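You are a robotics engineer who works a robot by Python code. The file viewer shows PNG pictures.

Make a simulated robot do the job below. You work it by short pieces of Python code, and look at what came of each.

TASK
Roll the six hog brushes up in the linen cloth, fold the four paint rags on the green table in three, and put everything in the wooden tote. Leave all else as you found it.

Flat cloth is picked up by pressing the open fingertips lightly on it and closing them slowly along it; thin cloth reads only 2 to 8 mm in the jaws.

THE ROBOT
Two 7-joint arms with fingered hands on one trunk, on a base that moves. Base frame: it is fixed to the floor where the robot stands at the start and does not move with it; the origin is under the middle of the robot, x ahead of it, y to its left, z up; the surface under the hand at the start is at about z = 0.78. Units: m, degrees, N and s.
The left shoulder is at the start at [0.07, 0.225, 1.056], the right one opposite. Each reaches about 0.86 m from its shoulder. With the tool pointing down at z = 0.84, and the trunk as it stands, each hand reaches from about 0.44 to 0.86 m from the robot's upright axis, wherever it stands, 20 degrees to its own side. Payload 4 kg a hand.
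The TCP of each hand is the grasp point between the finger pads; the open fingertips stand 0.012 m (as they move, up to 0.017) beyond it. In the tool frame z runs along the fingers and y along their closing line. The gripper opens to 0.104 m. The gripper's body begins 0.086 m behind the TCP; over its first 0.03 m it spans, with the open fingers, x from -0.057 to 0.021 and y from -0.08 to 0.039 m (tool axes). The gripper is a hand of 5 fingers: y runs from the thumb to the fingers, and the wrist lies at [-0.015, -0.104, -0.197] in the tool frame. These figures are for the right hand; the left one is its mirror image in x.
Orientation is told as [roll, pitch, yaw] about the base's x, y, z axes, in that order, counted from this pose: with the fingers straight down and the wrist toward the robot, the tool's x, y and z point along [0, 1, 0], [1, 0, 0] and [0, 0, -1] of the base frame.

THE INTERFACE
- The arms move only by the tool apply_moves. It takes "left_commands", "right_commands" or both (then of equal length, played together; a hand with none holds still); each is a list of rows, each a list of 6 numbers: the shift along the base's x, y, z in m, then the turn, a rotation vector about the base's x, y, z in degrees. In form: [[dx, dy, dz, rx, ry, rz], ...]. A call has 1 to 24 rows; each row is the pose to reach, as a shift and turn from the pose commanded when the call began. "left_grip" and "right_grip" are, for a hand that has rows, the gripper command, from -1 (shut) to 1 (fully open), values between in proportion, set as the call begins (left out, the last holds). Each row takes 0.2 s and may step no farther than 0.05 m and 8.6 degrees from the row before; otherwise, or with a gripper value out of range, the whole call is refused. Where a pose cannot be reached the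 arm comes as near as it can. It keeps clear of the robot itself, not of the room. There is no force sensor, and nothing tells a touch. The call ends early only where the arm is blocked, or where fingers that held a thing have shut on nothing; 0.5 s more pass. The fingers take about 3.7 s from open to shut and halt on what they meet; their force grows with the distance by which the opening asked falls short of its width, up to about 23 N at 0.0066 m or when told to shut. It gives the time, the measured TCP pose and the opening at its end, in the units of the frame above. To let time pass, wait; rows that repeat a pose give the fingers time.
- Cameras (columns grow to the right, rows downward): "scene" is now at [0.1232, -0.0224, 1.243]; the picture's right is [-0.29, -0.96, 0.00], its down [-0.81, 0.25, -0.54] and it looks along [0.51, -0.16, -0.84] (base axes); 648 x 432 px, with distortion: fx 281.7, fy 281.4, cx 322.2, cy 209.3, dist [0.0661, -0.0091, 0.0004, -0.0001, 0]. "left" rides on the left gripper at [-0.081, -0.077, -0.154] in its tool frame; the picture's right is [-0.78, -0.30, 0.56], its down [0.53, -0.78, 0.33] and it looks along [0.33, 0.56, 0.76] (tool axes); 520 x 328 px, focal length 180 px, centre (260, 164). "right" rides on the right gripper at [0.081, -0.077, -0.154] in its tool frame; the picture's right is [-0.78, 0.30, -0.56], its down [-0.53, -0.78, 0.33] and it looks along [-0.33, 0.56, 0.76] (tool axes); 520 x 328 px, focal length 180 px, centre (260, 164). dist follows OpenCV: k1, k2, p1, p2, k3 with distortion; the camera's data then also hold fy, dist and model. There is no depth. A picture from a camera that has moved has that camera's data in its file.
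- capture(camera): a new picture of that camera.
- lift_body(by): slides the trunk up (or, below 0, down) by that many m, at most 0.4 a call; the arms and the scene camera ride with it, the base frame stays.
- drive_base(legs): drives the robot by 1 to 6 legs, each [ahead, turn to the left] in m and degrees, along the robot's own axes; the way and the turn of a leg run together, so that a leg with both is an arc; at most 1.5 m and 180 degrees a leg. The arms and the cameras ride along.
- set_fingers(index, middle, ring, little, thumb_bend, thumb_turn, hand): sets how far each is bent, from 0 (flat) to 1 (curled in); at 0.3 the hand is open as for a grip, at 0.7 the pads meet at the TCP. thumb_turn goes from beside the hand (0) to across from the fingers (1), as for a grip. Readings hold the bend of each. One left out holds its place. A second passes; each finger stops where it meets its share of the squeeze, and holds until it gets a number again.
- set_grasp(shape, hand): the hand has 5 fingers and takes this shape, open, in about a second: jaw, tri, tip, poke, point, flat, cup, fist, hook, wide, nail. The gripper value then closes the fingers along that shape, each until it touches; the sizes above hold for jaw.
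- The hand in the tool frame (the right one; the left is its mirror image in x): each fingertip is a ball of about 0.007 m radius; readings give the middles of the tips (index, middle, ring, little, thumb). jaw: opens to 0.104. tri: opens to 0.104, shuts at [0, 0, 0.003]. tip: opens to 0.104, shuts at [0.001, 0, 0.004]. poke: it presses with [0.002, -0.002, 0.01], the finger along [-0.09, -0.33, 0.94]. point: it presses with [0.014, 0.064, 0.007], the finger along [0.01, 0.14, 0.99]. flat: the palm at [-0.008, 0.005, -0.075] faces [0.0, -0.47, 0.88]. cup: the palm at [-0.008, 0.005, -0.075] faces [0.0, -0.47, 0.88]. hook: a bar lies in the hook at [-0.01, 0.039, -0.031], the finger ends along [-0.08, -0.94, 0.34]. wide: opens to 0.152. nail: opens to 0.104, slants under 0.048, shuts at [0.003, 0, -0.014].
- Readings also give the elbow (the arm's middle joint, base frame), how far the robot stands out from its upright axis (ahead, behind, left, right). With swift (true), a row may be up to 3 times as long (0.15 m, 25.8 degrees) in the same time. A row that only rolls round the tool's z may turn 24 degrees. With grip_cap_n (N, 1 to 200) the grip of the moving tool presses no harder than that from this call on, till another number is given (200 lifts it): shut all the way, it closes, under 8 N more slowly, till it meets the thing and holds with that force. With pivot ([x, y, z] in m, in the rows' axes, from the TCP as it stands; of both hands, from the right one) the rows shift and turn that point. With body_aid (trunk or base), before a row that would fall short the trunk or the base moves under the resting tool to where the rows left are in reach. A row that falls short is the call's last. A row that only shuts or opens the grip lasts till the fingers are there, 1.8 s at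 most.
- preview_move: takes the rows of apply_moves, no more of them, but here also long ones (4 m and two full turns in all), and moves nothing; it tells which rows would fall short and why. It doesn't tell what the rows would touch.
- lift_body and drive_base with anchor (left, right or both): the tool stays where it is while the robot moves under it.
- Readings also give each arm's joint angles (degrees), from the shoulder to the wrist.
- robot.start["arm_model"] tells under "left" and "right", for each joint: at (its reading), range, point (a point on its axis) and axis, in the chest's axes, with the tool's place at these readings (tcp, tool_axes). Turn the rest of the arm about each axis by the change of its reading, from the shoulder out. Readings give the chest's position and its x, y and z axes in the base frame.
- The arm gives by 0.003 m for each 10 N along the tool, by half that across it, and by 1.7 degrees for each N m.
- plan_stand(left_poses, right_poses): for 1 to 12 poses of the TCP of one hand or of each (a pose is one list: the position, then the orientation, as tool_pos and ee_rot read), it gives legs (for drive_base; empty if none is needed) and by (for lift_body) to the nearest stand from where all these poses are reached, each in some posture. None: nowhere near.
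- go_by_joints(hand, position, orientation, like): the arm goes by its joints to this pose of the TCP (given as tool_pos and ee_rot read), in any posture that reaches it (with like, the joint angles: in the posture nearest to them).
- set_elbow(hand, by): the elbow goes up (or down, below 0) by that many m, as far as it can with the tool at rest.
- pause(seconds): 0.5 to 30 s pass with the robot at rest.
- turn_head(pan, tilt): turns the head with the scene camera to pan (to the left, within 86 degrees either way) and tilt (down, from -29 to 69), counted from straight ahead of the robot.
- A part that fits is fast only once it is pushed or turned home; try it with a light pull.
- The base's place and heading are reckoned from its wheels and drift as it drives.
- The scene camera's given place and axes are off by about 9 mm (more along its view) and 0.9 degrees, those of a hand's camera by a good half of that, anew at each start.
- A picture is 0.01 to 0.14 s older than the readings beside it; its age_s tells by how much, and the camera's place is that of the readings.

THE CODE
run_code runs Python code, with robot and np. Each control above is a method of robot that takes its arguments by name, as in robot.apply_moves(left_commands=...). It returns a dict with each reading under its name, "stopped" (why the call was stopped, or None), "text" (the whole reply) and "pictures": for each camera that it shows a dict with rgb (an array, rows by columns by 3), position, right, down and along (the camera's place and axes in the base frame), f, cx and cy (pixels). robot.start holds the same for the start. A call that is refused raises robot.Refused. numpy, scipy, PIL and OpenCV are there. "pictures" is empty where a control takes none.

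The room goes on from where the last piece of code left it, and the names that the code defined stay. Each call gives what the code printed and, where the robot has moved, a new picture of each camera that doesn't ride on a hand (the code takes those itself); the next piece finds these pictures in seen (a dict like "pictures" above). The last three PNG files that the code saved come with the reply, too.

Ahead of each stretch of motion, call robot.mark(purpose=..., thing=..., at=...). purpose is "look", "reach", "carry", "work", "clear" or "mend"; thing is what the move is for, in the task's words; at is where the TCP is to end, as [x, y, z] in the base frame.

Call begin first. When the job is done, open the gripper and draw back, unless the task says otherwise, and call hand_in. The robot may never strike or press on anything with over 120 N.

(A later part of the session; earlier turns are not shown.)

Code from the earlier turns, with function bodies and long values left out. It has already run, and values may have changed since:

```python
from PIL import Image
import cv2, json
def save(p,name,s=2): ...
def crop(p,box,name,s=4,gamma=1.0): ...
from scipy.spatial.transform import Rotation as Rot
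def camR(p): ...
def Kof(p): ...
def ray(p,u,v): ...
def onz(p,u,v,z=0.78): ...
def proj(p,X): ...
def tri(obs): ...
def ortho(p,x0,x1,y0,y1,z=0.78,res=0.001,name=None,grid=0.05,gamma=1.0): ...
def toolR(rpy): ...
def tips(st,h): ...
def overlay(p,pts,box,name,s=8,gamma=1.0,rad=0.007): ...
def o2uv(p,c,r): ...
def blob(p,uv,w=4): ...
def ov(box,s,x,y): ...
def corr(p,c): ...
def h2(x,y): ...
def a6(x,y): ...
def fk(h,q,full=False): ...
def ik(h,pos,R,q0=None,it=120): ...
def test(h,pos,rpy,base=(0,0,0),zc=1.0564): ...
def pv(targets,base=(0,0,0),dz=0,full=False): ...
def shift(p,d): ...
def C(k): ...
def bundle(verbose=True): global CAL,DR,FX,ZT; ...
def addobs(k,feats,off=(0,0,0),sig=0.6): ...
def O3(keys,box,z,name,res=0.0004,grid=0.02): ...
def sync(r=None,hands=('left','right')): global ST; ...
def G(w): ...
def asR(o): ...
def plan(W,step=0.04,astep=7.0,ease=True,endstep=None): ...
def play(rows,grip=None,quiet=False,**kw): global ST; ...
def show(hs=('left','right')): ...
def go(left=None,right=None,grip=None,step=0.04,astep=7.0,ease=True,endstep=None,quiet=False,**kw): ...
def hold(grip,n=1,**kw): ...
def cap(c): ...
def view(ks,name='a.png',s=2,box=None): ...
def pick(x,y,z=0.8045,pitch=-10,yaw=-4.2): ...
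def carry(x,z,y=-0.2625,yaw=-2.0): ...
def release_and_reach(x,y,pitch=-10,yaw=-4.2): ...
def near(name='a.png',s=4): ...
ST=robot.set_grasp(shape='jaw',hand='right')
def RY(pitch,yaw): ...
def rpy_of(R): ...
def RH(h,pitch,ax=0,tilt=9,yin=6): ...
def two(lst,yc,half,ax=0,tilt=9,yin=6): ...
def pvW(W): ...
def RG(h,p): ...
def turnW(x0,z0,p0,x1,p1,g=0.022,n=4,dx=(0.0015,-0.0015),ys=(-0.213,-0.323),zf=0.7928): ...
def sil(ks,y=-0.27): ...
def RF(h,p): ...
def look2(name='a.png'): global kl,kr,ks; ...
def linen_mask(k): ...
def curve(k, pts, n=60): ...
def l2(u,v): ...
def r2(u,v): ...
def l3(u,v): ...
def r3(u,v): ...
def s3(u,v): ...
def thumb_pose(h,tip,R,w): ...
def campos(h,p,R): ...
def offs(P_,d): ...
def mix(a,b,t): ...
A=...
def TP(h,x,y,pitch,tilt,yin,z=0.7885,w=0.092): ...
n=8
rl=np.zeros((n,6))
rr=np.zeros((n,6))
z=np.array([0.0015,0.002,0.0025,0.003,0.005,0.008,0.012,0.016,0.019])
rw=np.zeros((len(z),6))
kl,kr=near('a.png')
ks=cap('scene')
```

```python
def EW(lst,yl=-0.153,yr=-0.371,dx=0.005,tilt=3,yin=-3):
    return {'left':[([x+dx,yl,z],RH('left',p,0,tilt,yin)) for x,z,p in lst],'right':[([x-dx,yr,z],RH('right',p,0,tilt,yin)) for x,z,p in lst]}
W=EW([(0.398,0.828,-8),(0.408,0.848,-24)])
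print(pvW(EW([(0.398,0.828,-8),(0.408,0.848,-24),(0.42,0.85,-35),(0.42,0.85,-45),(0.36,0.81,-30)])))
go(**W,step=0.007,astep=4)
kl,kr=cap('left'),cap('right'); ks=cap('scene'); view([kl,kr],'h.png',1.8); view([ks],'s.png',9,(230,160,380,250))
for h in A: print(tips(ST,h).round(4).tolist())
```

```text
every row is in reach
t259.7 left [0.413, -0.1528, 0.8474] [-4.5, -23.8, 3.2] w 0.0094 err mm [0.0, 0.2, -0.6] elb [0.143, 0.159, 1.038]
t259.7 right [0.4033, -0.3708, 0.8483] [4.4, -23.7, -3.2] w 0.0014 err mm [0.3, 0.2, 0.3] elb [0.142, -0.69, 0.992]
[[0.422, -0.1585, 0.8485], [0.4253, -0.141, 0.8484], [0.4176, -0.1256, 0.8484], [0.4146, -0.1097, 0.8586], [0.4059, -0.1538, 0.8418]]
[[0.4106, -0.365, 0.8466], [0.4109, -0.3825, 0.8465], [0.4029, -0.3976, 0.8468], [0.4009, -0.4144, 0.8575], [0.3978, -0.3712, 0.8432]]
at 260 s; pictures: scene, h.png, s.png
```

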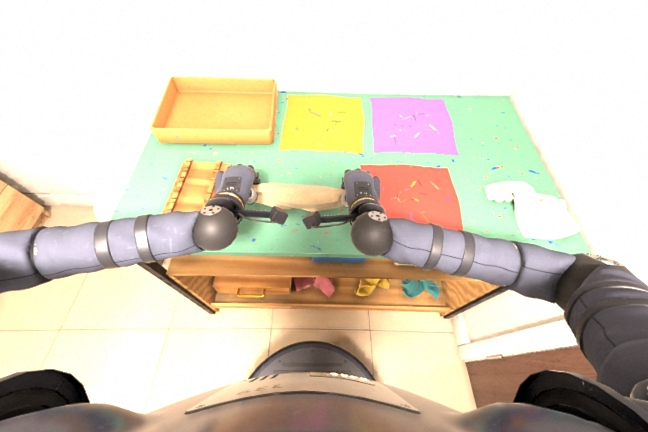

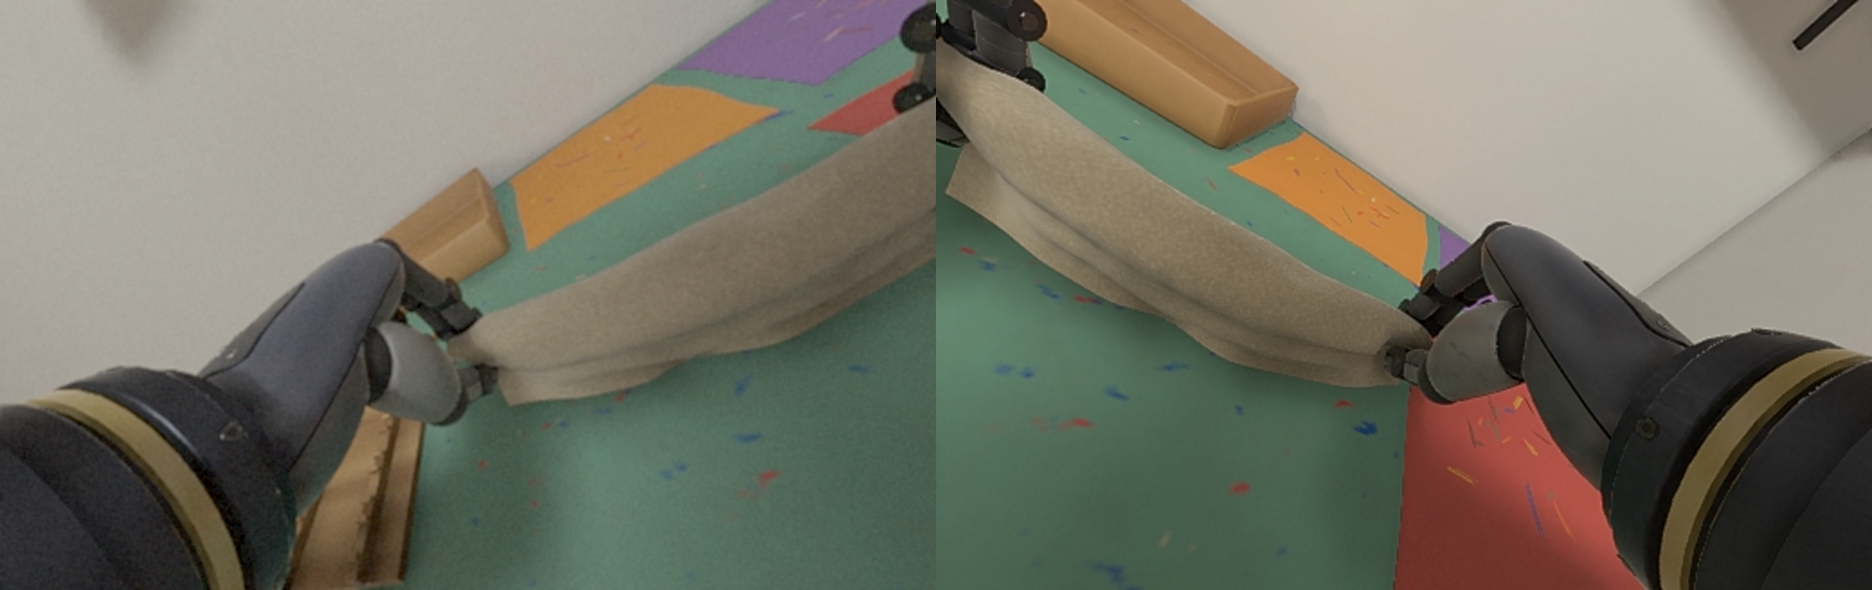

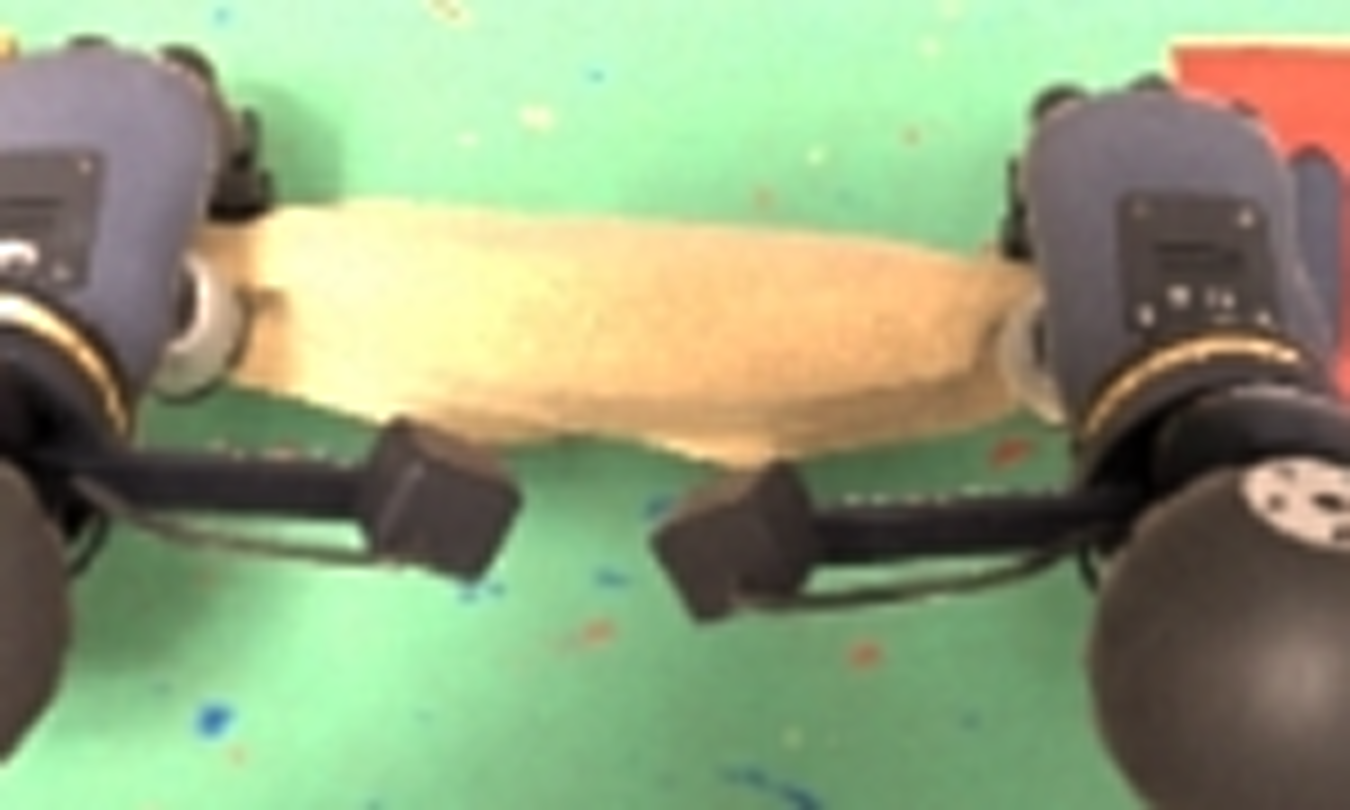

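```python
go(**EW([(0.425,0.848,-42)]),step=0.007,astep=4)
kl,kr=cap('left'),cap('right'); ks=cap('scene'); view([kl,kr],'h.png',1.8); view([ks],'s.png',9,(230,160,380,250))
def hull(keys,ys,box=(0.33,0.48,0.77,0.89),res=0.0005,name='b.png'):
    ims=[]
    for y in ys:
        xs=np.arange(box[0],box[1],res); zs=np.arange(box[3],box[2],-res); Z,X=np.meshgrid(zs,xs,indexing='ij')
        pts=np.c_[X.ravel(),np.full(X.size,y),Z.ravel()]; ch=[]
        for k in keys:
            uv=proj(C(k),pts).reshape(X.shape+(2,)).astype(np.float32)
            f=cv2.remap(linen_mask(k),uv[...,0],uv[...,1],cv2.INTER_LINEAR); ch.append(f>-0.012)
        im=(np.stack(ch,2)*255).astype(np.uint8).copy()
        for x in np.arange(np.ceil(box[0]/0.02)*0.02,box[1],0.02):
            c=int((x-box[0])/res); cv2.line(im,(c,0),(c,im.shape[0]),(128,128,128),1); cv2.putText(im,'%.2f'%x,(c,10),0,0.33,(128,128,128),1)
        for z in np.arange(0.78,box[3],0.02):
            c=int((box[3]-z)/res); cv2.line(im,(0,c),(im.shape[1],c),(128,128,128),1); cv2.putText(im,'%.2f'%z,(0,c),0,0.33,(128,128,128),1)
        ims.append(np.pad(im,((0,0),(0,6),(0,0))))
    Image.fromarray(cv2.resize(np.hstack(ims),None,fx=1.5,fy=1.5)).save(name)
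hull([ks,kl,kr],[-0.2,-0.24,-0.28,-0.32])
```

```text
t262.5 left [0.43, -0.1531, 0.8478] [-6.0, -41.8, 4.2] w 0.0075 err mm [0.0, -0.1, -0.2] elb [0.128, 0.15, 1.013]
t262.5 right [0.4194, -0.3708, 0.8485] [5.7, -41.6, -4.0] w 0.0014 err mm [-0.6, 0.2, 0.5] elb [0.122, -0.685, 0.973]
at 263 s; pictures: scene, h.png, s.png, b.png
```

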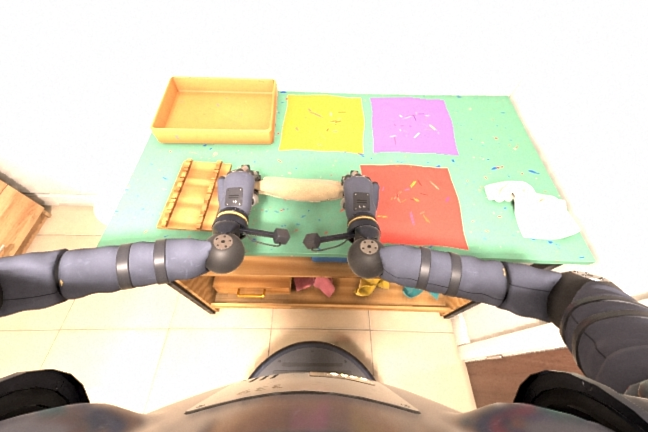

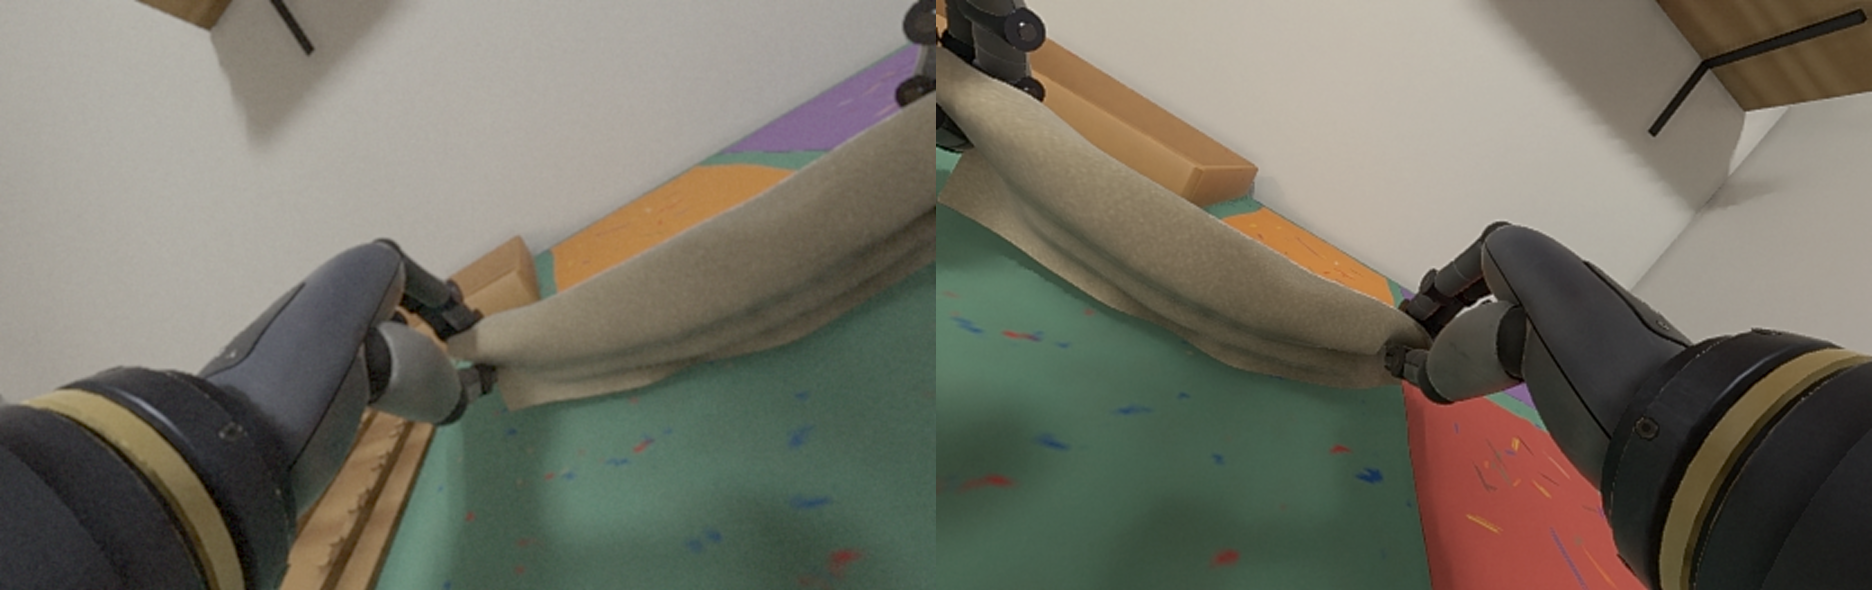

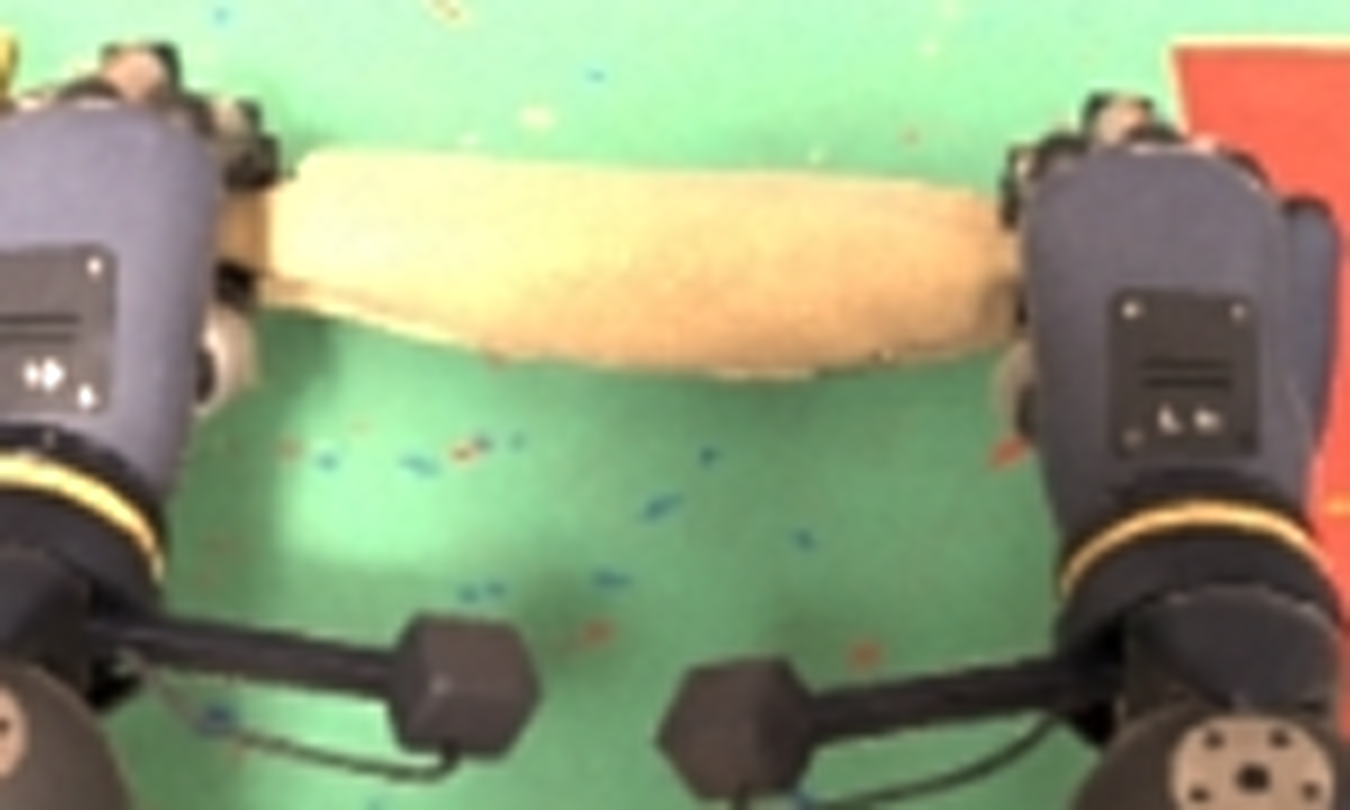

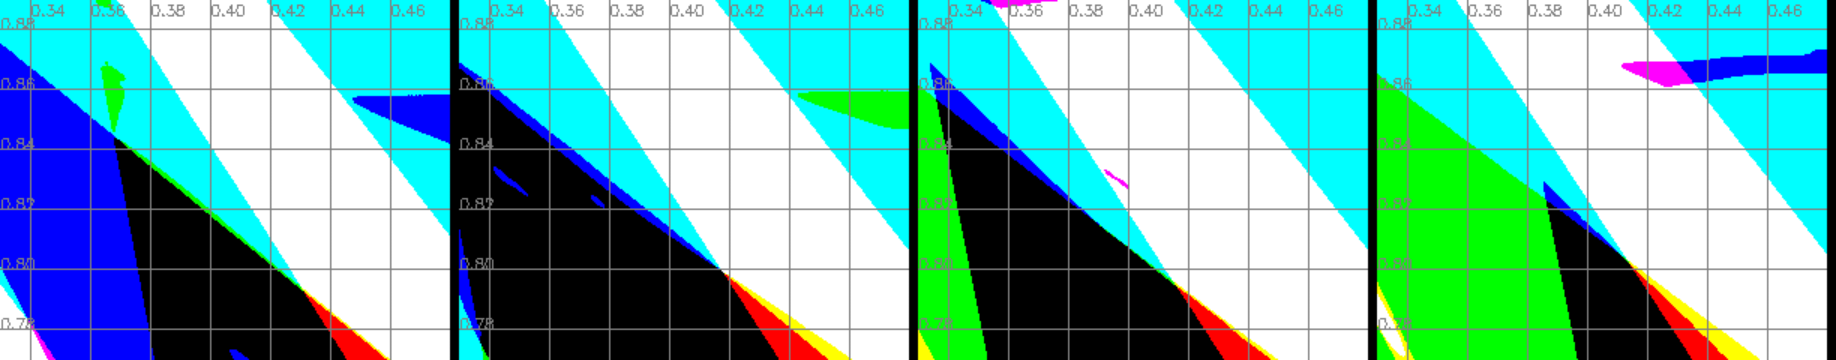

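```python
robot.mark(purpose='work',thing='linen cloth rolled round the hog brushes',at=[0.373,-0.371,0.8])
go(**EW([(0.418,0.834,-42),(0.40,0.820,-38),(0.384,0.809,-30),(0.378,0.799,-20)]),step=0.009,astep=4)
kl,kr=cap('left'),cap('right'); ks=cap('scene'); view([kl,kr],'h.png',1.8); view([ks],'s.png',9,(230,160,380,250))
```

```text
t265.3 left [0.3831, -0.1532, 0.7992] [-4.1, -19.7, 3.3] w 0.0075 err mm [0.1, -0.2, 0.2] elb [0.131, 0.155, 1.021]
t265.3 right [0.3732, -0.3711, 0.7995] [4.1, -19.8, -3.1] w 0.0014 err mm [0.2, -0.1, 0.5] elb [0.122, -0.689, 0.976]
at 266 s; pictures: scene, h.png, s.png
```

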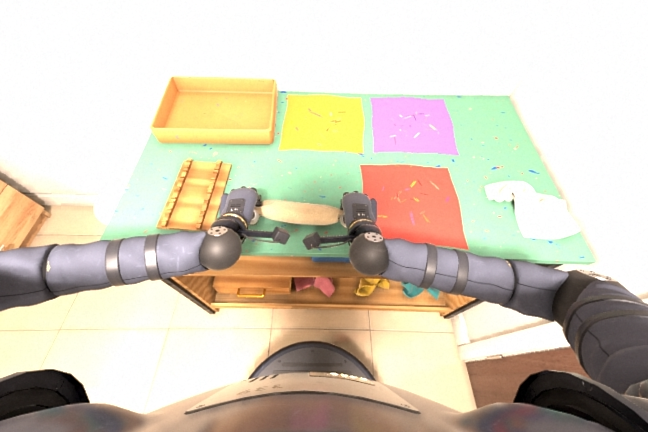

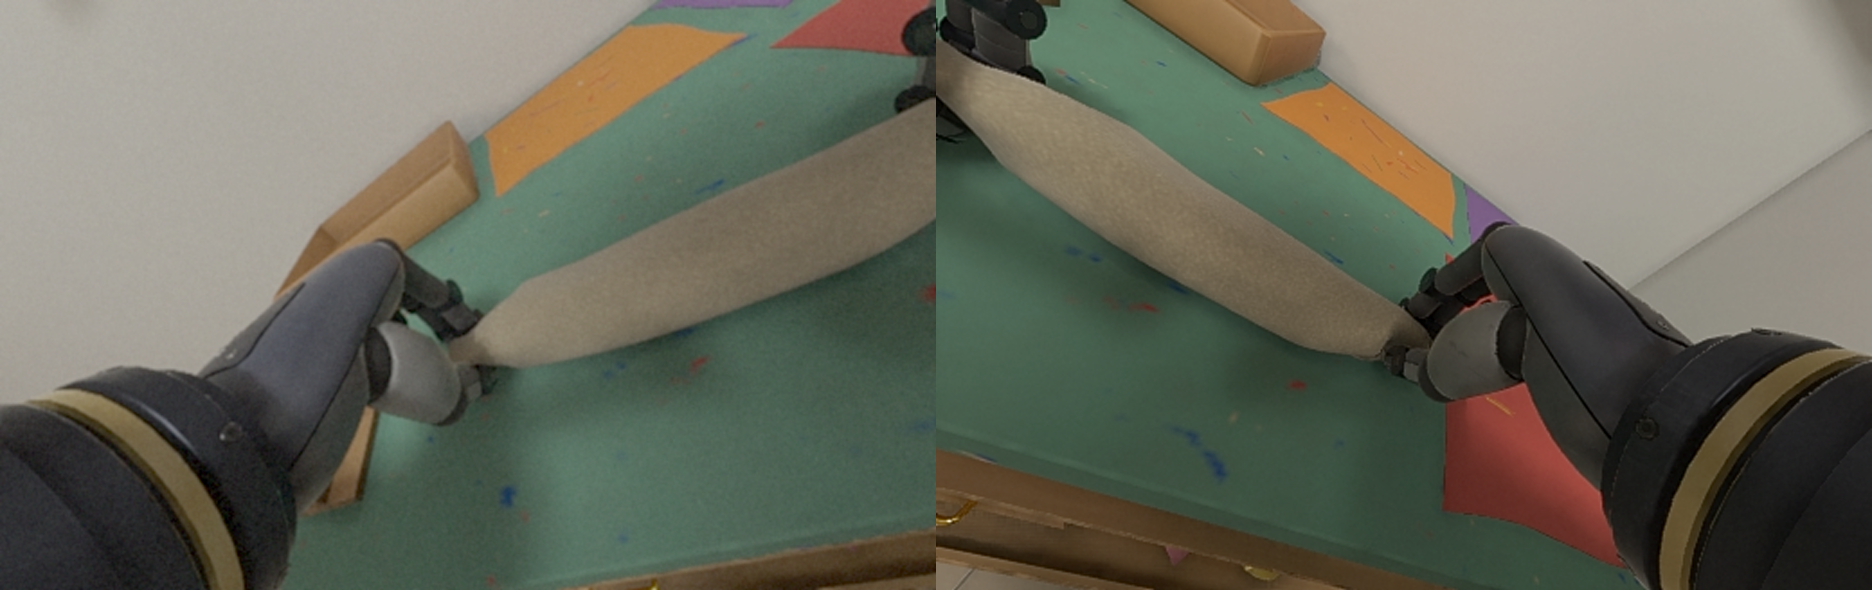

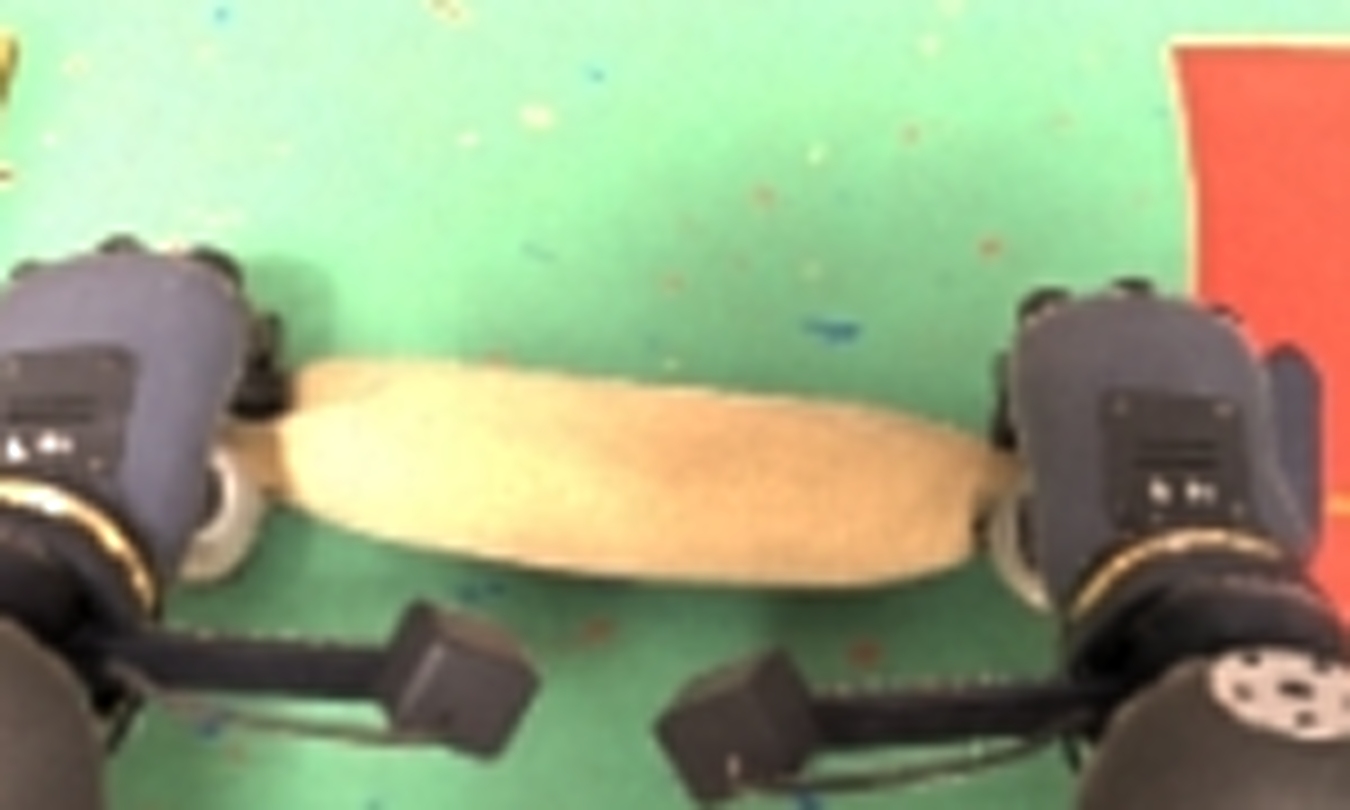

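```python
robot.mark(purpose='clear',thing='linen cloth rolled round the hog brushes',at=[0.385,-0.41,0.87])
go(**EW([(0.378,0.798,-10)]),grip={'left':G(0.04),'right':G(0.04)},step=0.004,astep=1.5,ease=False,grip_cap_n=200)
W={'left':[([0.383,-0.135,0.802],RH('left',-8,0,3,-3)),([0.385,-0.122,0.83],RH('left',-6,0,4,0)),([0.395,-0.112,0.87],RH('left',-5,0,5,3))],
   'right':[([0.373,-0.389,0.802],RH('right',-8,0,3,-3)),([0.375,-0.402,0.83],RH('right',-6,0,4,0)),([0.385,-0.412,0.87],RH('right',-5,0,5,3))]}
go(**W,step=0.02)
kl,kr=cap('left'),cap('right'); ks=cap('scene'); view([kl,kr],'h.png',1.8); view([ks],'s.png',9,(230,160,380,250))
```

```text
t267.7 left [0.3833, -0.1529, 0.7985] [-3.5, -10.0, 3.2] w 0.0392 err mm [0.3, 0.1, 0.5] elb [0.147, 0.154, 1.036]
t267.7 right [0.3732, -0.3707, 0.7981] [3.7, -9.9, -3.0] w 0.039 err mm [0.2, 0.3, 0.1] elb [0.139, -0.686, 0.987]
t269.6 left [0.3955, -0.1128, 0.8699] [-4.7, -5.3, -3.0] w 0.0402 err mm [0.5, -0.8, -0.1] elb [0.134, 0.198, 1.096]
t269.6 right [0.3853, -0.4124, 0.8703] [4.5, -5.5, 2.9] w 0.0384 err mm [0.3, -0.4, 0.3] elb [0.144, -0.735, 1.042]
at 270 s; pictures: scene, h.png, s.png
```

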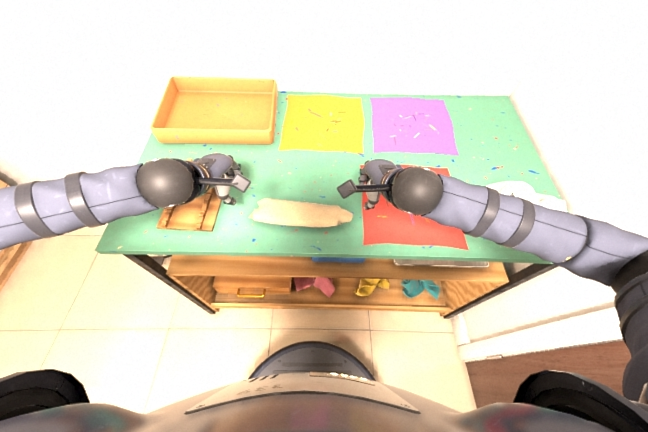

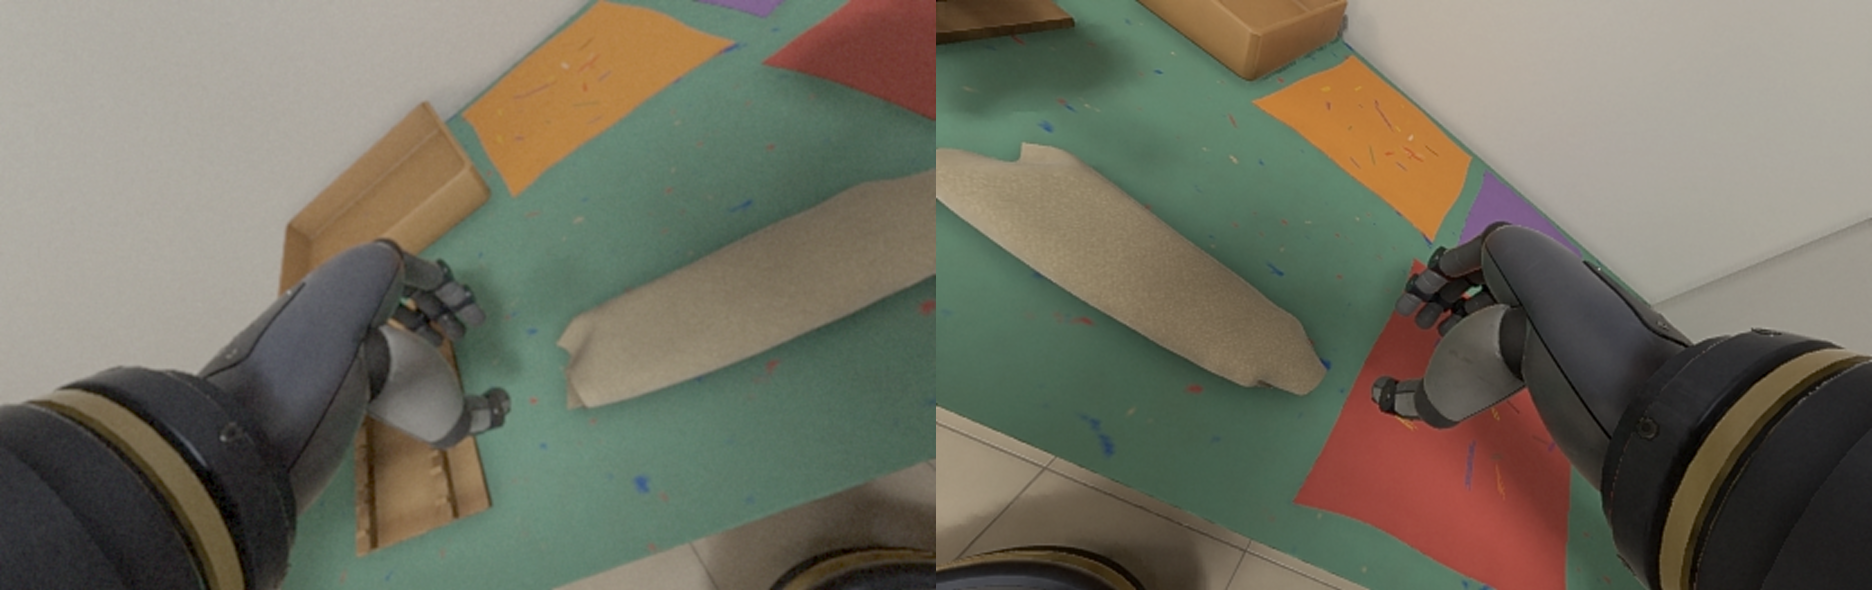

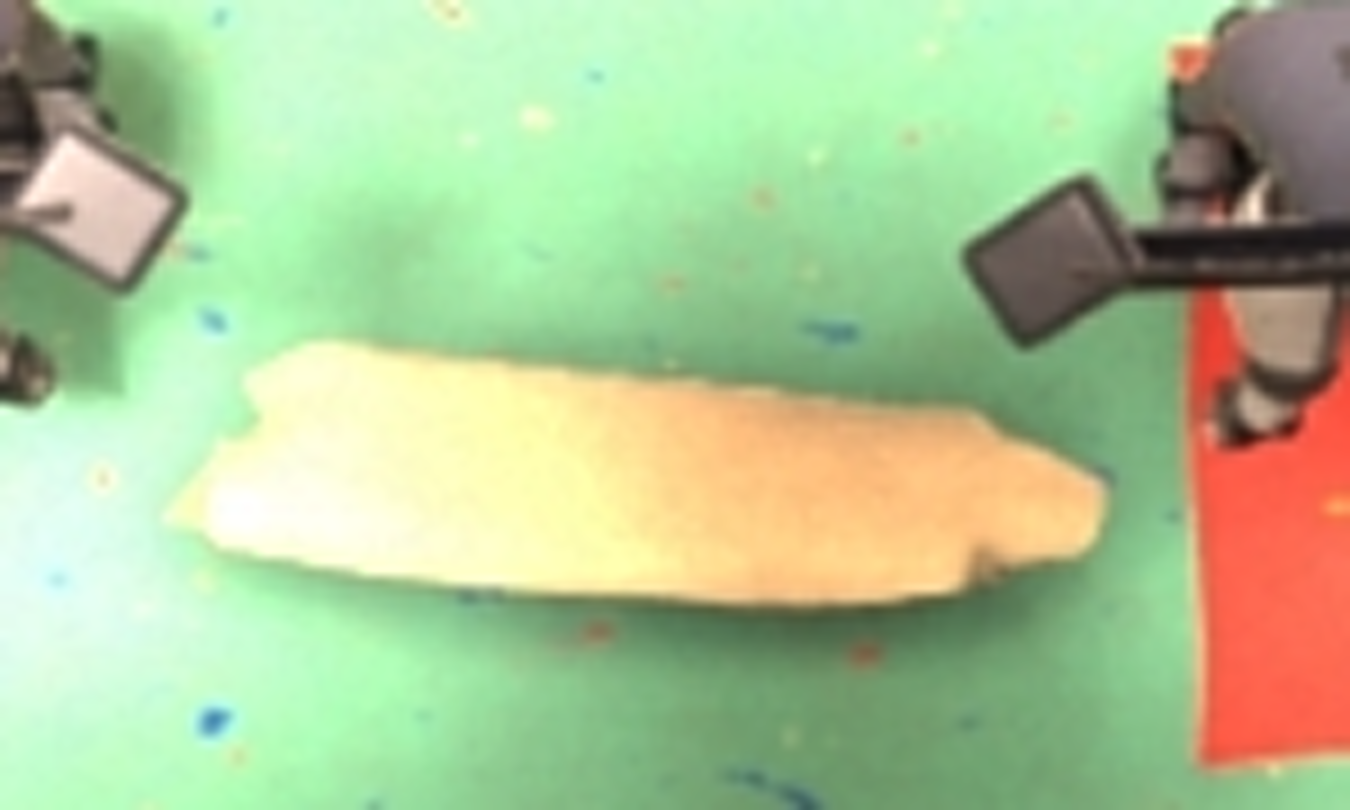

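```python
S=C(ks)
ortho(S,0.26,0.92,-1.0,0.0,z=0.7825,res=0.00055,name='a.png',gamma=1.5)
def pv2(W,base=None,dz=0,full=False):
    bx,by,bh=ST['robot x, y, heading']
    if base is None: base=(bx,by,bh)
    Rb=Rot.from_euler('z',base[2]-bh,degrees=True).as_matrix(); kw={}
    for h,lst in W.items():
        p0=np.array(ST[h+'_tool_pos']); Rr=toolR(ST[h+'_ee_rot']); rows=[]
        for pos,R in lst:
            p=np.array([bx,by,0])+Rb.T@(np.array(pos)-[base[0],base[1],dz]); R=Rb.T@asR(R)
            rows.append([float(v) for v in np.r_[p-p0,Rot.from_matrix(R@Rr.T).as_rotvec(degrees=True)]])
        kw[h+'_commands']=rows
    o=robot.preview_move(**kw)
    return o if full else o['text'].split('\n')[0][:300]
def RW(c,ax,lst,half=0.08,tilt=6,yin=8):
    # c: centre of near edge (x,y); ax: heading of the rag's depth direction; lst of (d,z,pitch), d = distance from near edge
    a=np.radians(ax); u=np.array([np.cos(a),np.sin(a)]); v=np.array([-np.sin(a),np.cos(a)]); W={'left':[],'right':[]}
    for d,z,pt in lst:
        for h,s in (('left',1),('right',-1)):
            W[h].append((np.r_[np.array(c)+d*u+s*half*v,z],RH(h,pt,ax,tilt,yin)))
    return W
path=[(0.167,0.83,-1),(0.167,0.792,-1),(0.139,0.792,-1),(0.085,0.845,-10),(0.03,0.808,-45),(0.0,0.85,-45)]
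for b in [(-0.02,-0.289,-0.6),(0.0,-0.289,-0.6)]:
    for dz in (0,-0.08,-0.15):
        print('orange',b,dz,pv2(RW((0.603,-0.312),-2,path),b,dz))
for b in [(0,-0.46,-8),(0,-0.42,-12),(0,-0.38,-15)]:
    for dz in (-0.08,-0.15):
        print('purple',b,dz,pv2(RW((0.599,-0.595),-2,path),b,dz))
for b in [(-0.104,-0.288,-26),(-0.104,-0.288,-20),(-0.15,-0.36,-18)]:
    for dz in (0,-0.1):
        print('red',b,dz,pv2(RW((0.298,-0.538),-2,path),b,dz))
```

```text
orange (-0.02, -0.289, -0.6) 0 left hand would fall short: row 1, 2 (row 1: the arm is stretched; short by 0.015 m and 0.0 degrees; another posture of the arm reaches the last pose; with body_aid the robot looks for a place from which the rows are in reach)
orange (-0.02, -0.289, -0.6) -0.08 left hand would fall short: row 2 (row 2: the arm is stretched; short by 0.017 m and 0.0 degrees; another posture of the arm reaches the last pose; with body_aid the robot looks for a place from which the rows are in reach)
orange (-0.02, -0.289, -0.6) -0.15 every row is in reach
orange (0.0, -0.289, -0.6) 0 left hand would fall short: row 2 (row 2: the arm is stretched; short by 0.024 m and 0.0 degrees; another posture of the arm reaches the last pose; with body_aid the robot looks for a place from which the rows are in reach)
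orange (0.0, -0.289, -0.6) -0.08 every row is in reach
orange (0.0, -0.289, -0.6) -0.15 every row is in reach
purple (0, -0.46, -8) -0.08 every row is in reach
purple (0, -0.46, -8) -0.15 every row is in reach
purple (0, -0.42, -12) -0.08 right hand would fall short: row 1, 2 (row 1: the arm is stretched; short by 0.01 m and 0.0 degrees; another posture of the arm reaches the last pose; with body_aid the robot looks for a place from which the rows are in reach)
purple (0, -0.42, -12) -0.15 right hand would fall short: row 2 (row 2: the arm is stretched; short by 0.023 m and 0.0 degrees; another posture of the arm reaches the last pose; with body_aid the robot looks for a place from which the rows are in reach)
purple (0, -0.38, -15) -0.08 right hand would fall short: row 1, 2, 3 (row 1: the arm is stretched; short by 0.026 m and 1.0 degrees; another posture of the arm reaches the last pose; with body_aid the robot looks for a place from which the rows are in reach)
purple (0, -0.38, -15) -0.15 right hand would fall short: row 1, 2 (row 1: the arm is stretched; short by 0.02 m and 1.0 degrees; another posture of the arm reaches the last pose; with body_aid the robot looks for a place from which the rows are in reach)
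red (-0.104, -0.288, -26) 0 every row is in reach
red (-0.104, -0.288, -26) -0.1 every row is in reach
red (-0.104, -0.288, -20) 0 every row is in reach
red (-0.104, -0.288, -20) -0.1 every row is in reach
red (-0.15, -0.36, -18) 0 every row is in reach
red (-0.15, -0.36, -18) -0.1 every row is in reach
at 270 s; pictures: scene, a.png
```

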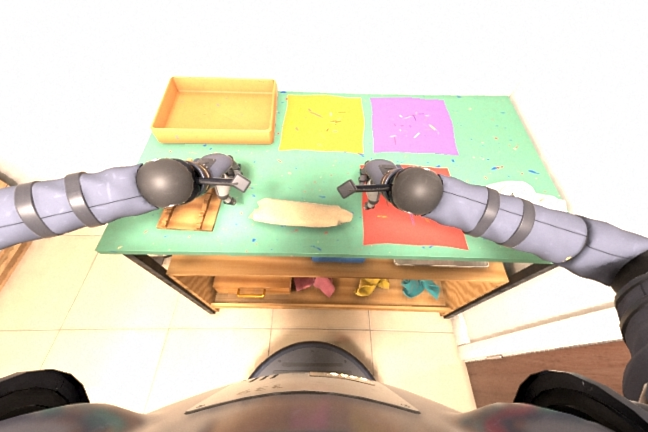

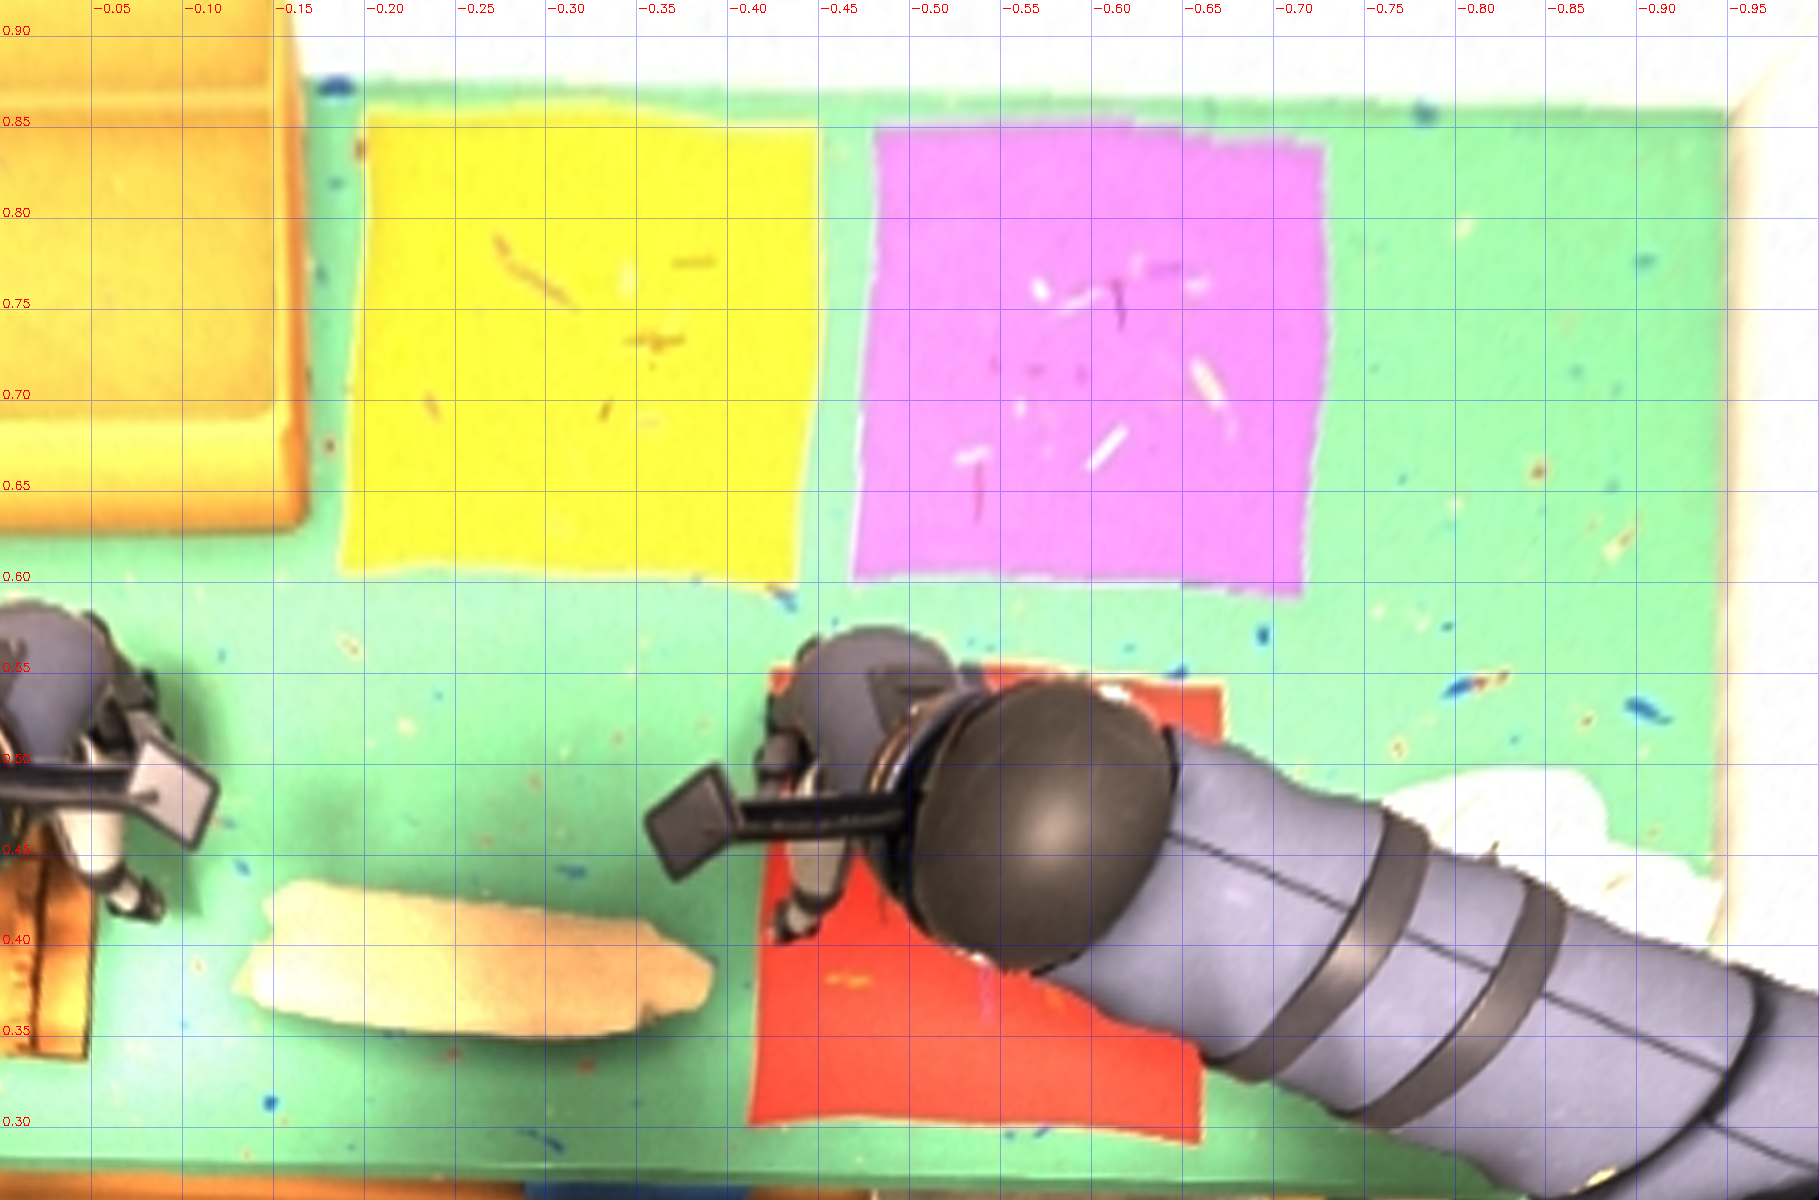

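```python
robot.mark(purpose='reach',thing='red paint rag',at=[0.465,-0.62,0.792])
r=robot.drive_base(legs=[[0,-22]]); sync(r); print(r['robot x, y, heading'],r['stopped']); show()
ks=cap('scene')
ortho(C(ks),0.26,0.92,-1.0,0.0,z=0.7825,res=0.00055,name='a.png',gamma=1.5)
```

```text
[-0.1061, -0.289, -22.8] None
t271.8 left [0.425, -0.3125, 0.8695] [-4.7, -5.3, -25.0] w 0.0402 err mm [0.0, 0.0, 0.0] elb [0.299, 0.073, 1.096]
t271.8 right [0.303, -0.5864, 0.8704] [4.5, -5.4, -19.1] w 0.0384 err mm [0.0, 0.0, 0.0] elb [-0.042, -0.796, 1.042]
at 272 s; pictures: scene, a.png
```

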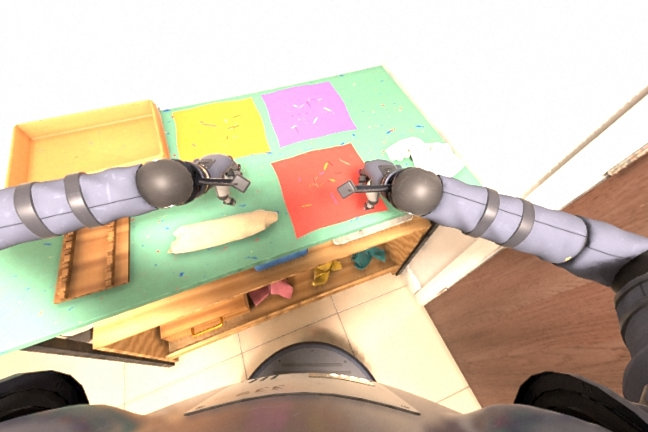

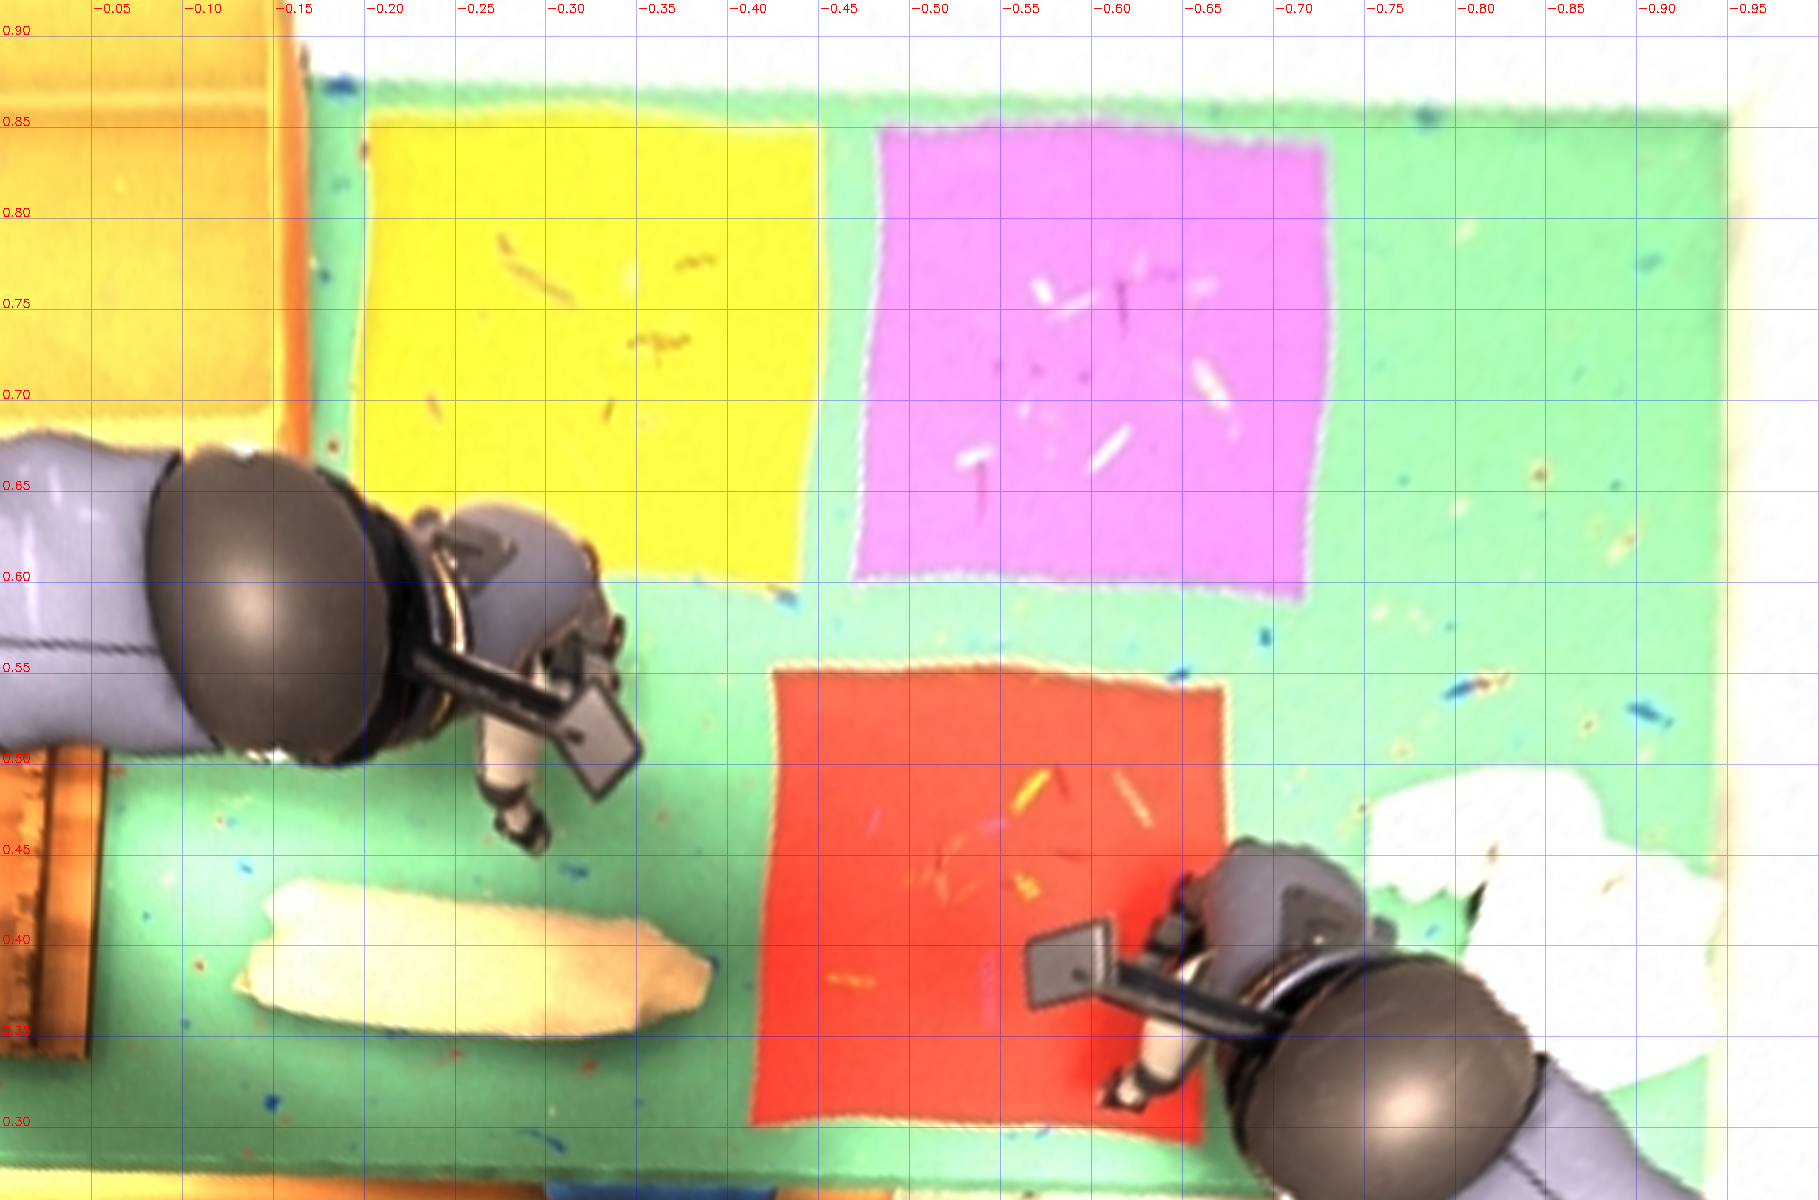

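```python
cR=(0.3005,-0.541); axR=-3
W=RW(cR,axR,[(0.16,0.835,-2),(0.165,0.803,-1)])
W['left'].insert(0,([0.445,-0.39,0.868],RH('left',-4,-12,6,6))); W['right'].insert(0,([0.385,-0.615,0.868],RH('right',-4,-12,6,6)))
print(pv2(W))
go(**W,grip={'left':G(0.056),'right':G(0.056)},step=0.035,endstep=0.01,quiet=True)
go(**RW(cR,axR,[(0.165,0.792,-1)]),step=0.006,endstep=0.002)
for h in A: print(tips(ST,h).round(4).tolist())
ks,kl,kr=cap('scene'),cap('left'),cap('right'); view([kl,kr],'h.png',1.8)
O3([ks,kl,kr],(0.27,0.58,-0.70,-0.40),0.7825,'b.png',res=0.0005)
```

```text
every row is in reach
t274.8 left [0.4697, -0.4701, 0.7935] [-5.8, -1.9, -11.0] w 0.0539 err mm [0.2, -0.4, 1.5] elb [0.323, -0.11, 1.028]
t274.8 right [0.4609, -0.63, 0.7939] [5.9, -2.1, 5.0] w 0.0542 err mm [-0.2, -0.5, 1.9] elb [0.059, -0.747, 1.052]
[[0.5026, -0.4831, 0.7908], [0.5069, -0.4661, 0.7898], [0.5096, -0.451, 0.7919], [0.5147, -0.4348, 0.8028], [0.4342, -0.4637, 0.7894]]
[[0.4953, -0.6208, 0.7921], [0.4977, -0.6372, 0.7904], [0.4998, -0.6542, 0.7922], [0.501, -0.6705, 0.8028], [0.4249, -0.6328, 0.7895]]
at 275 s; pictures: scene, h.png, b.png
```

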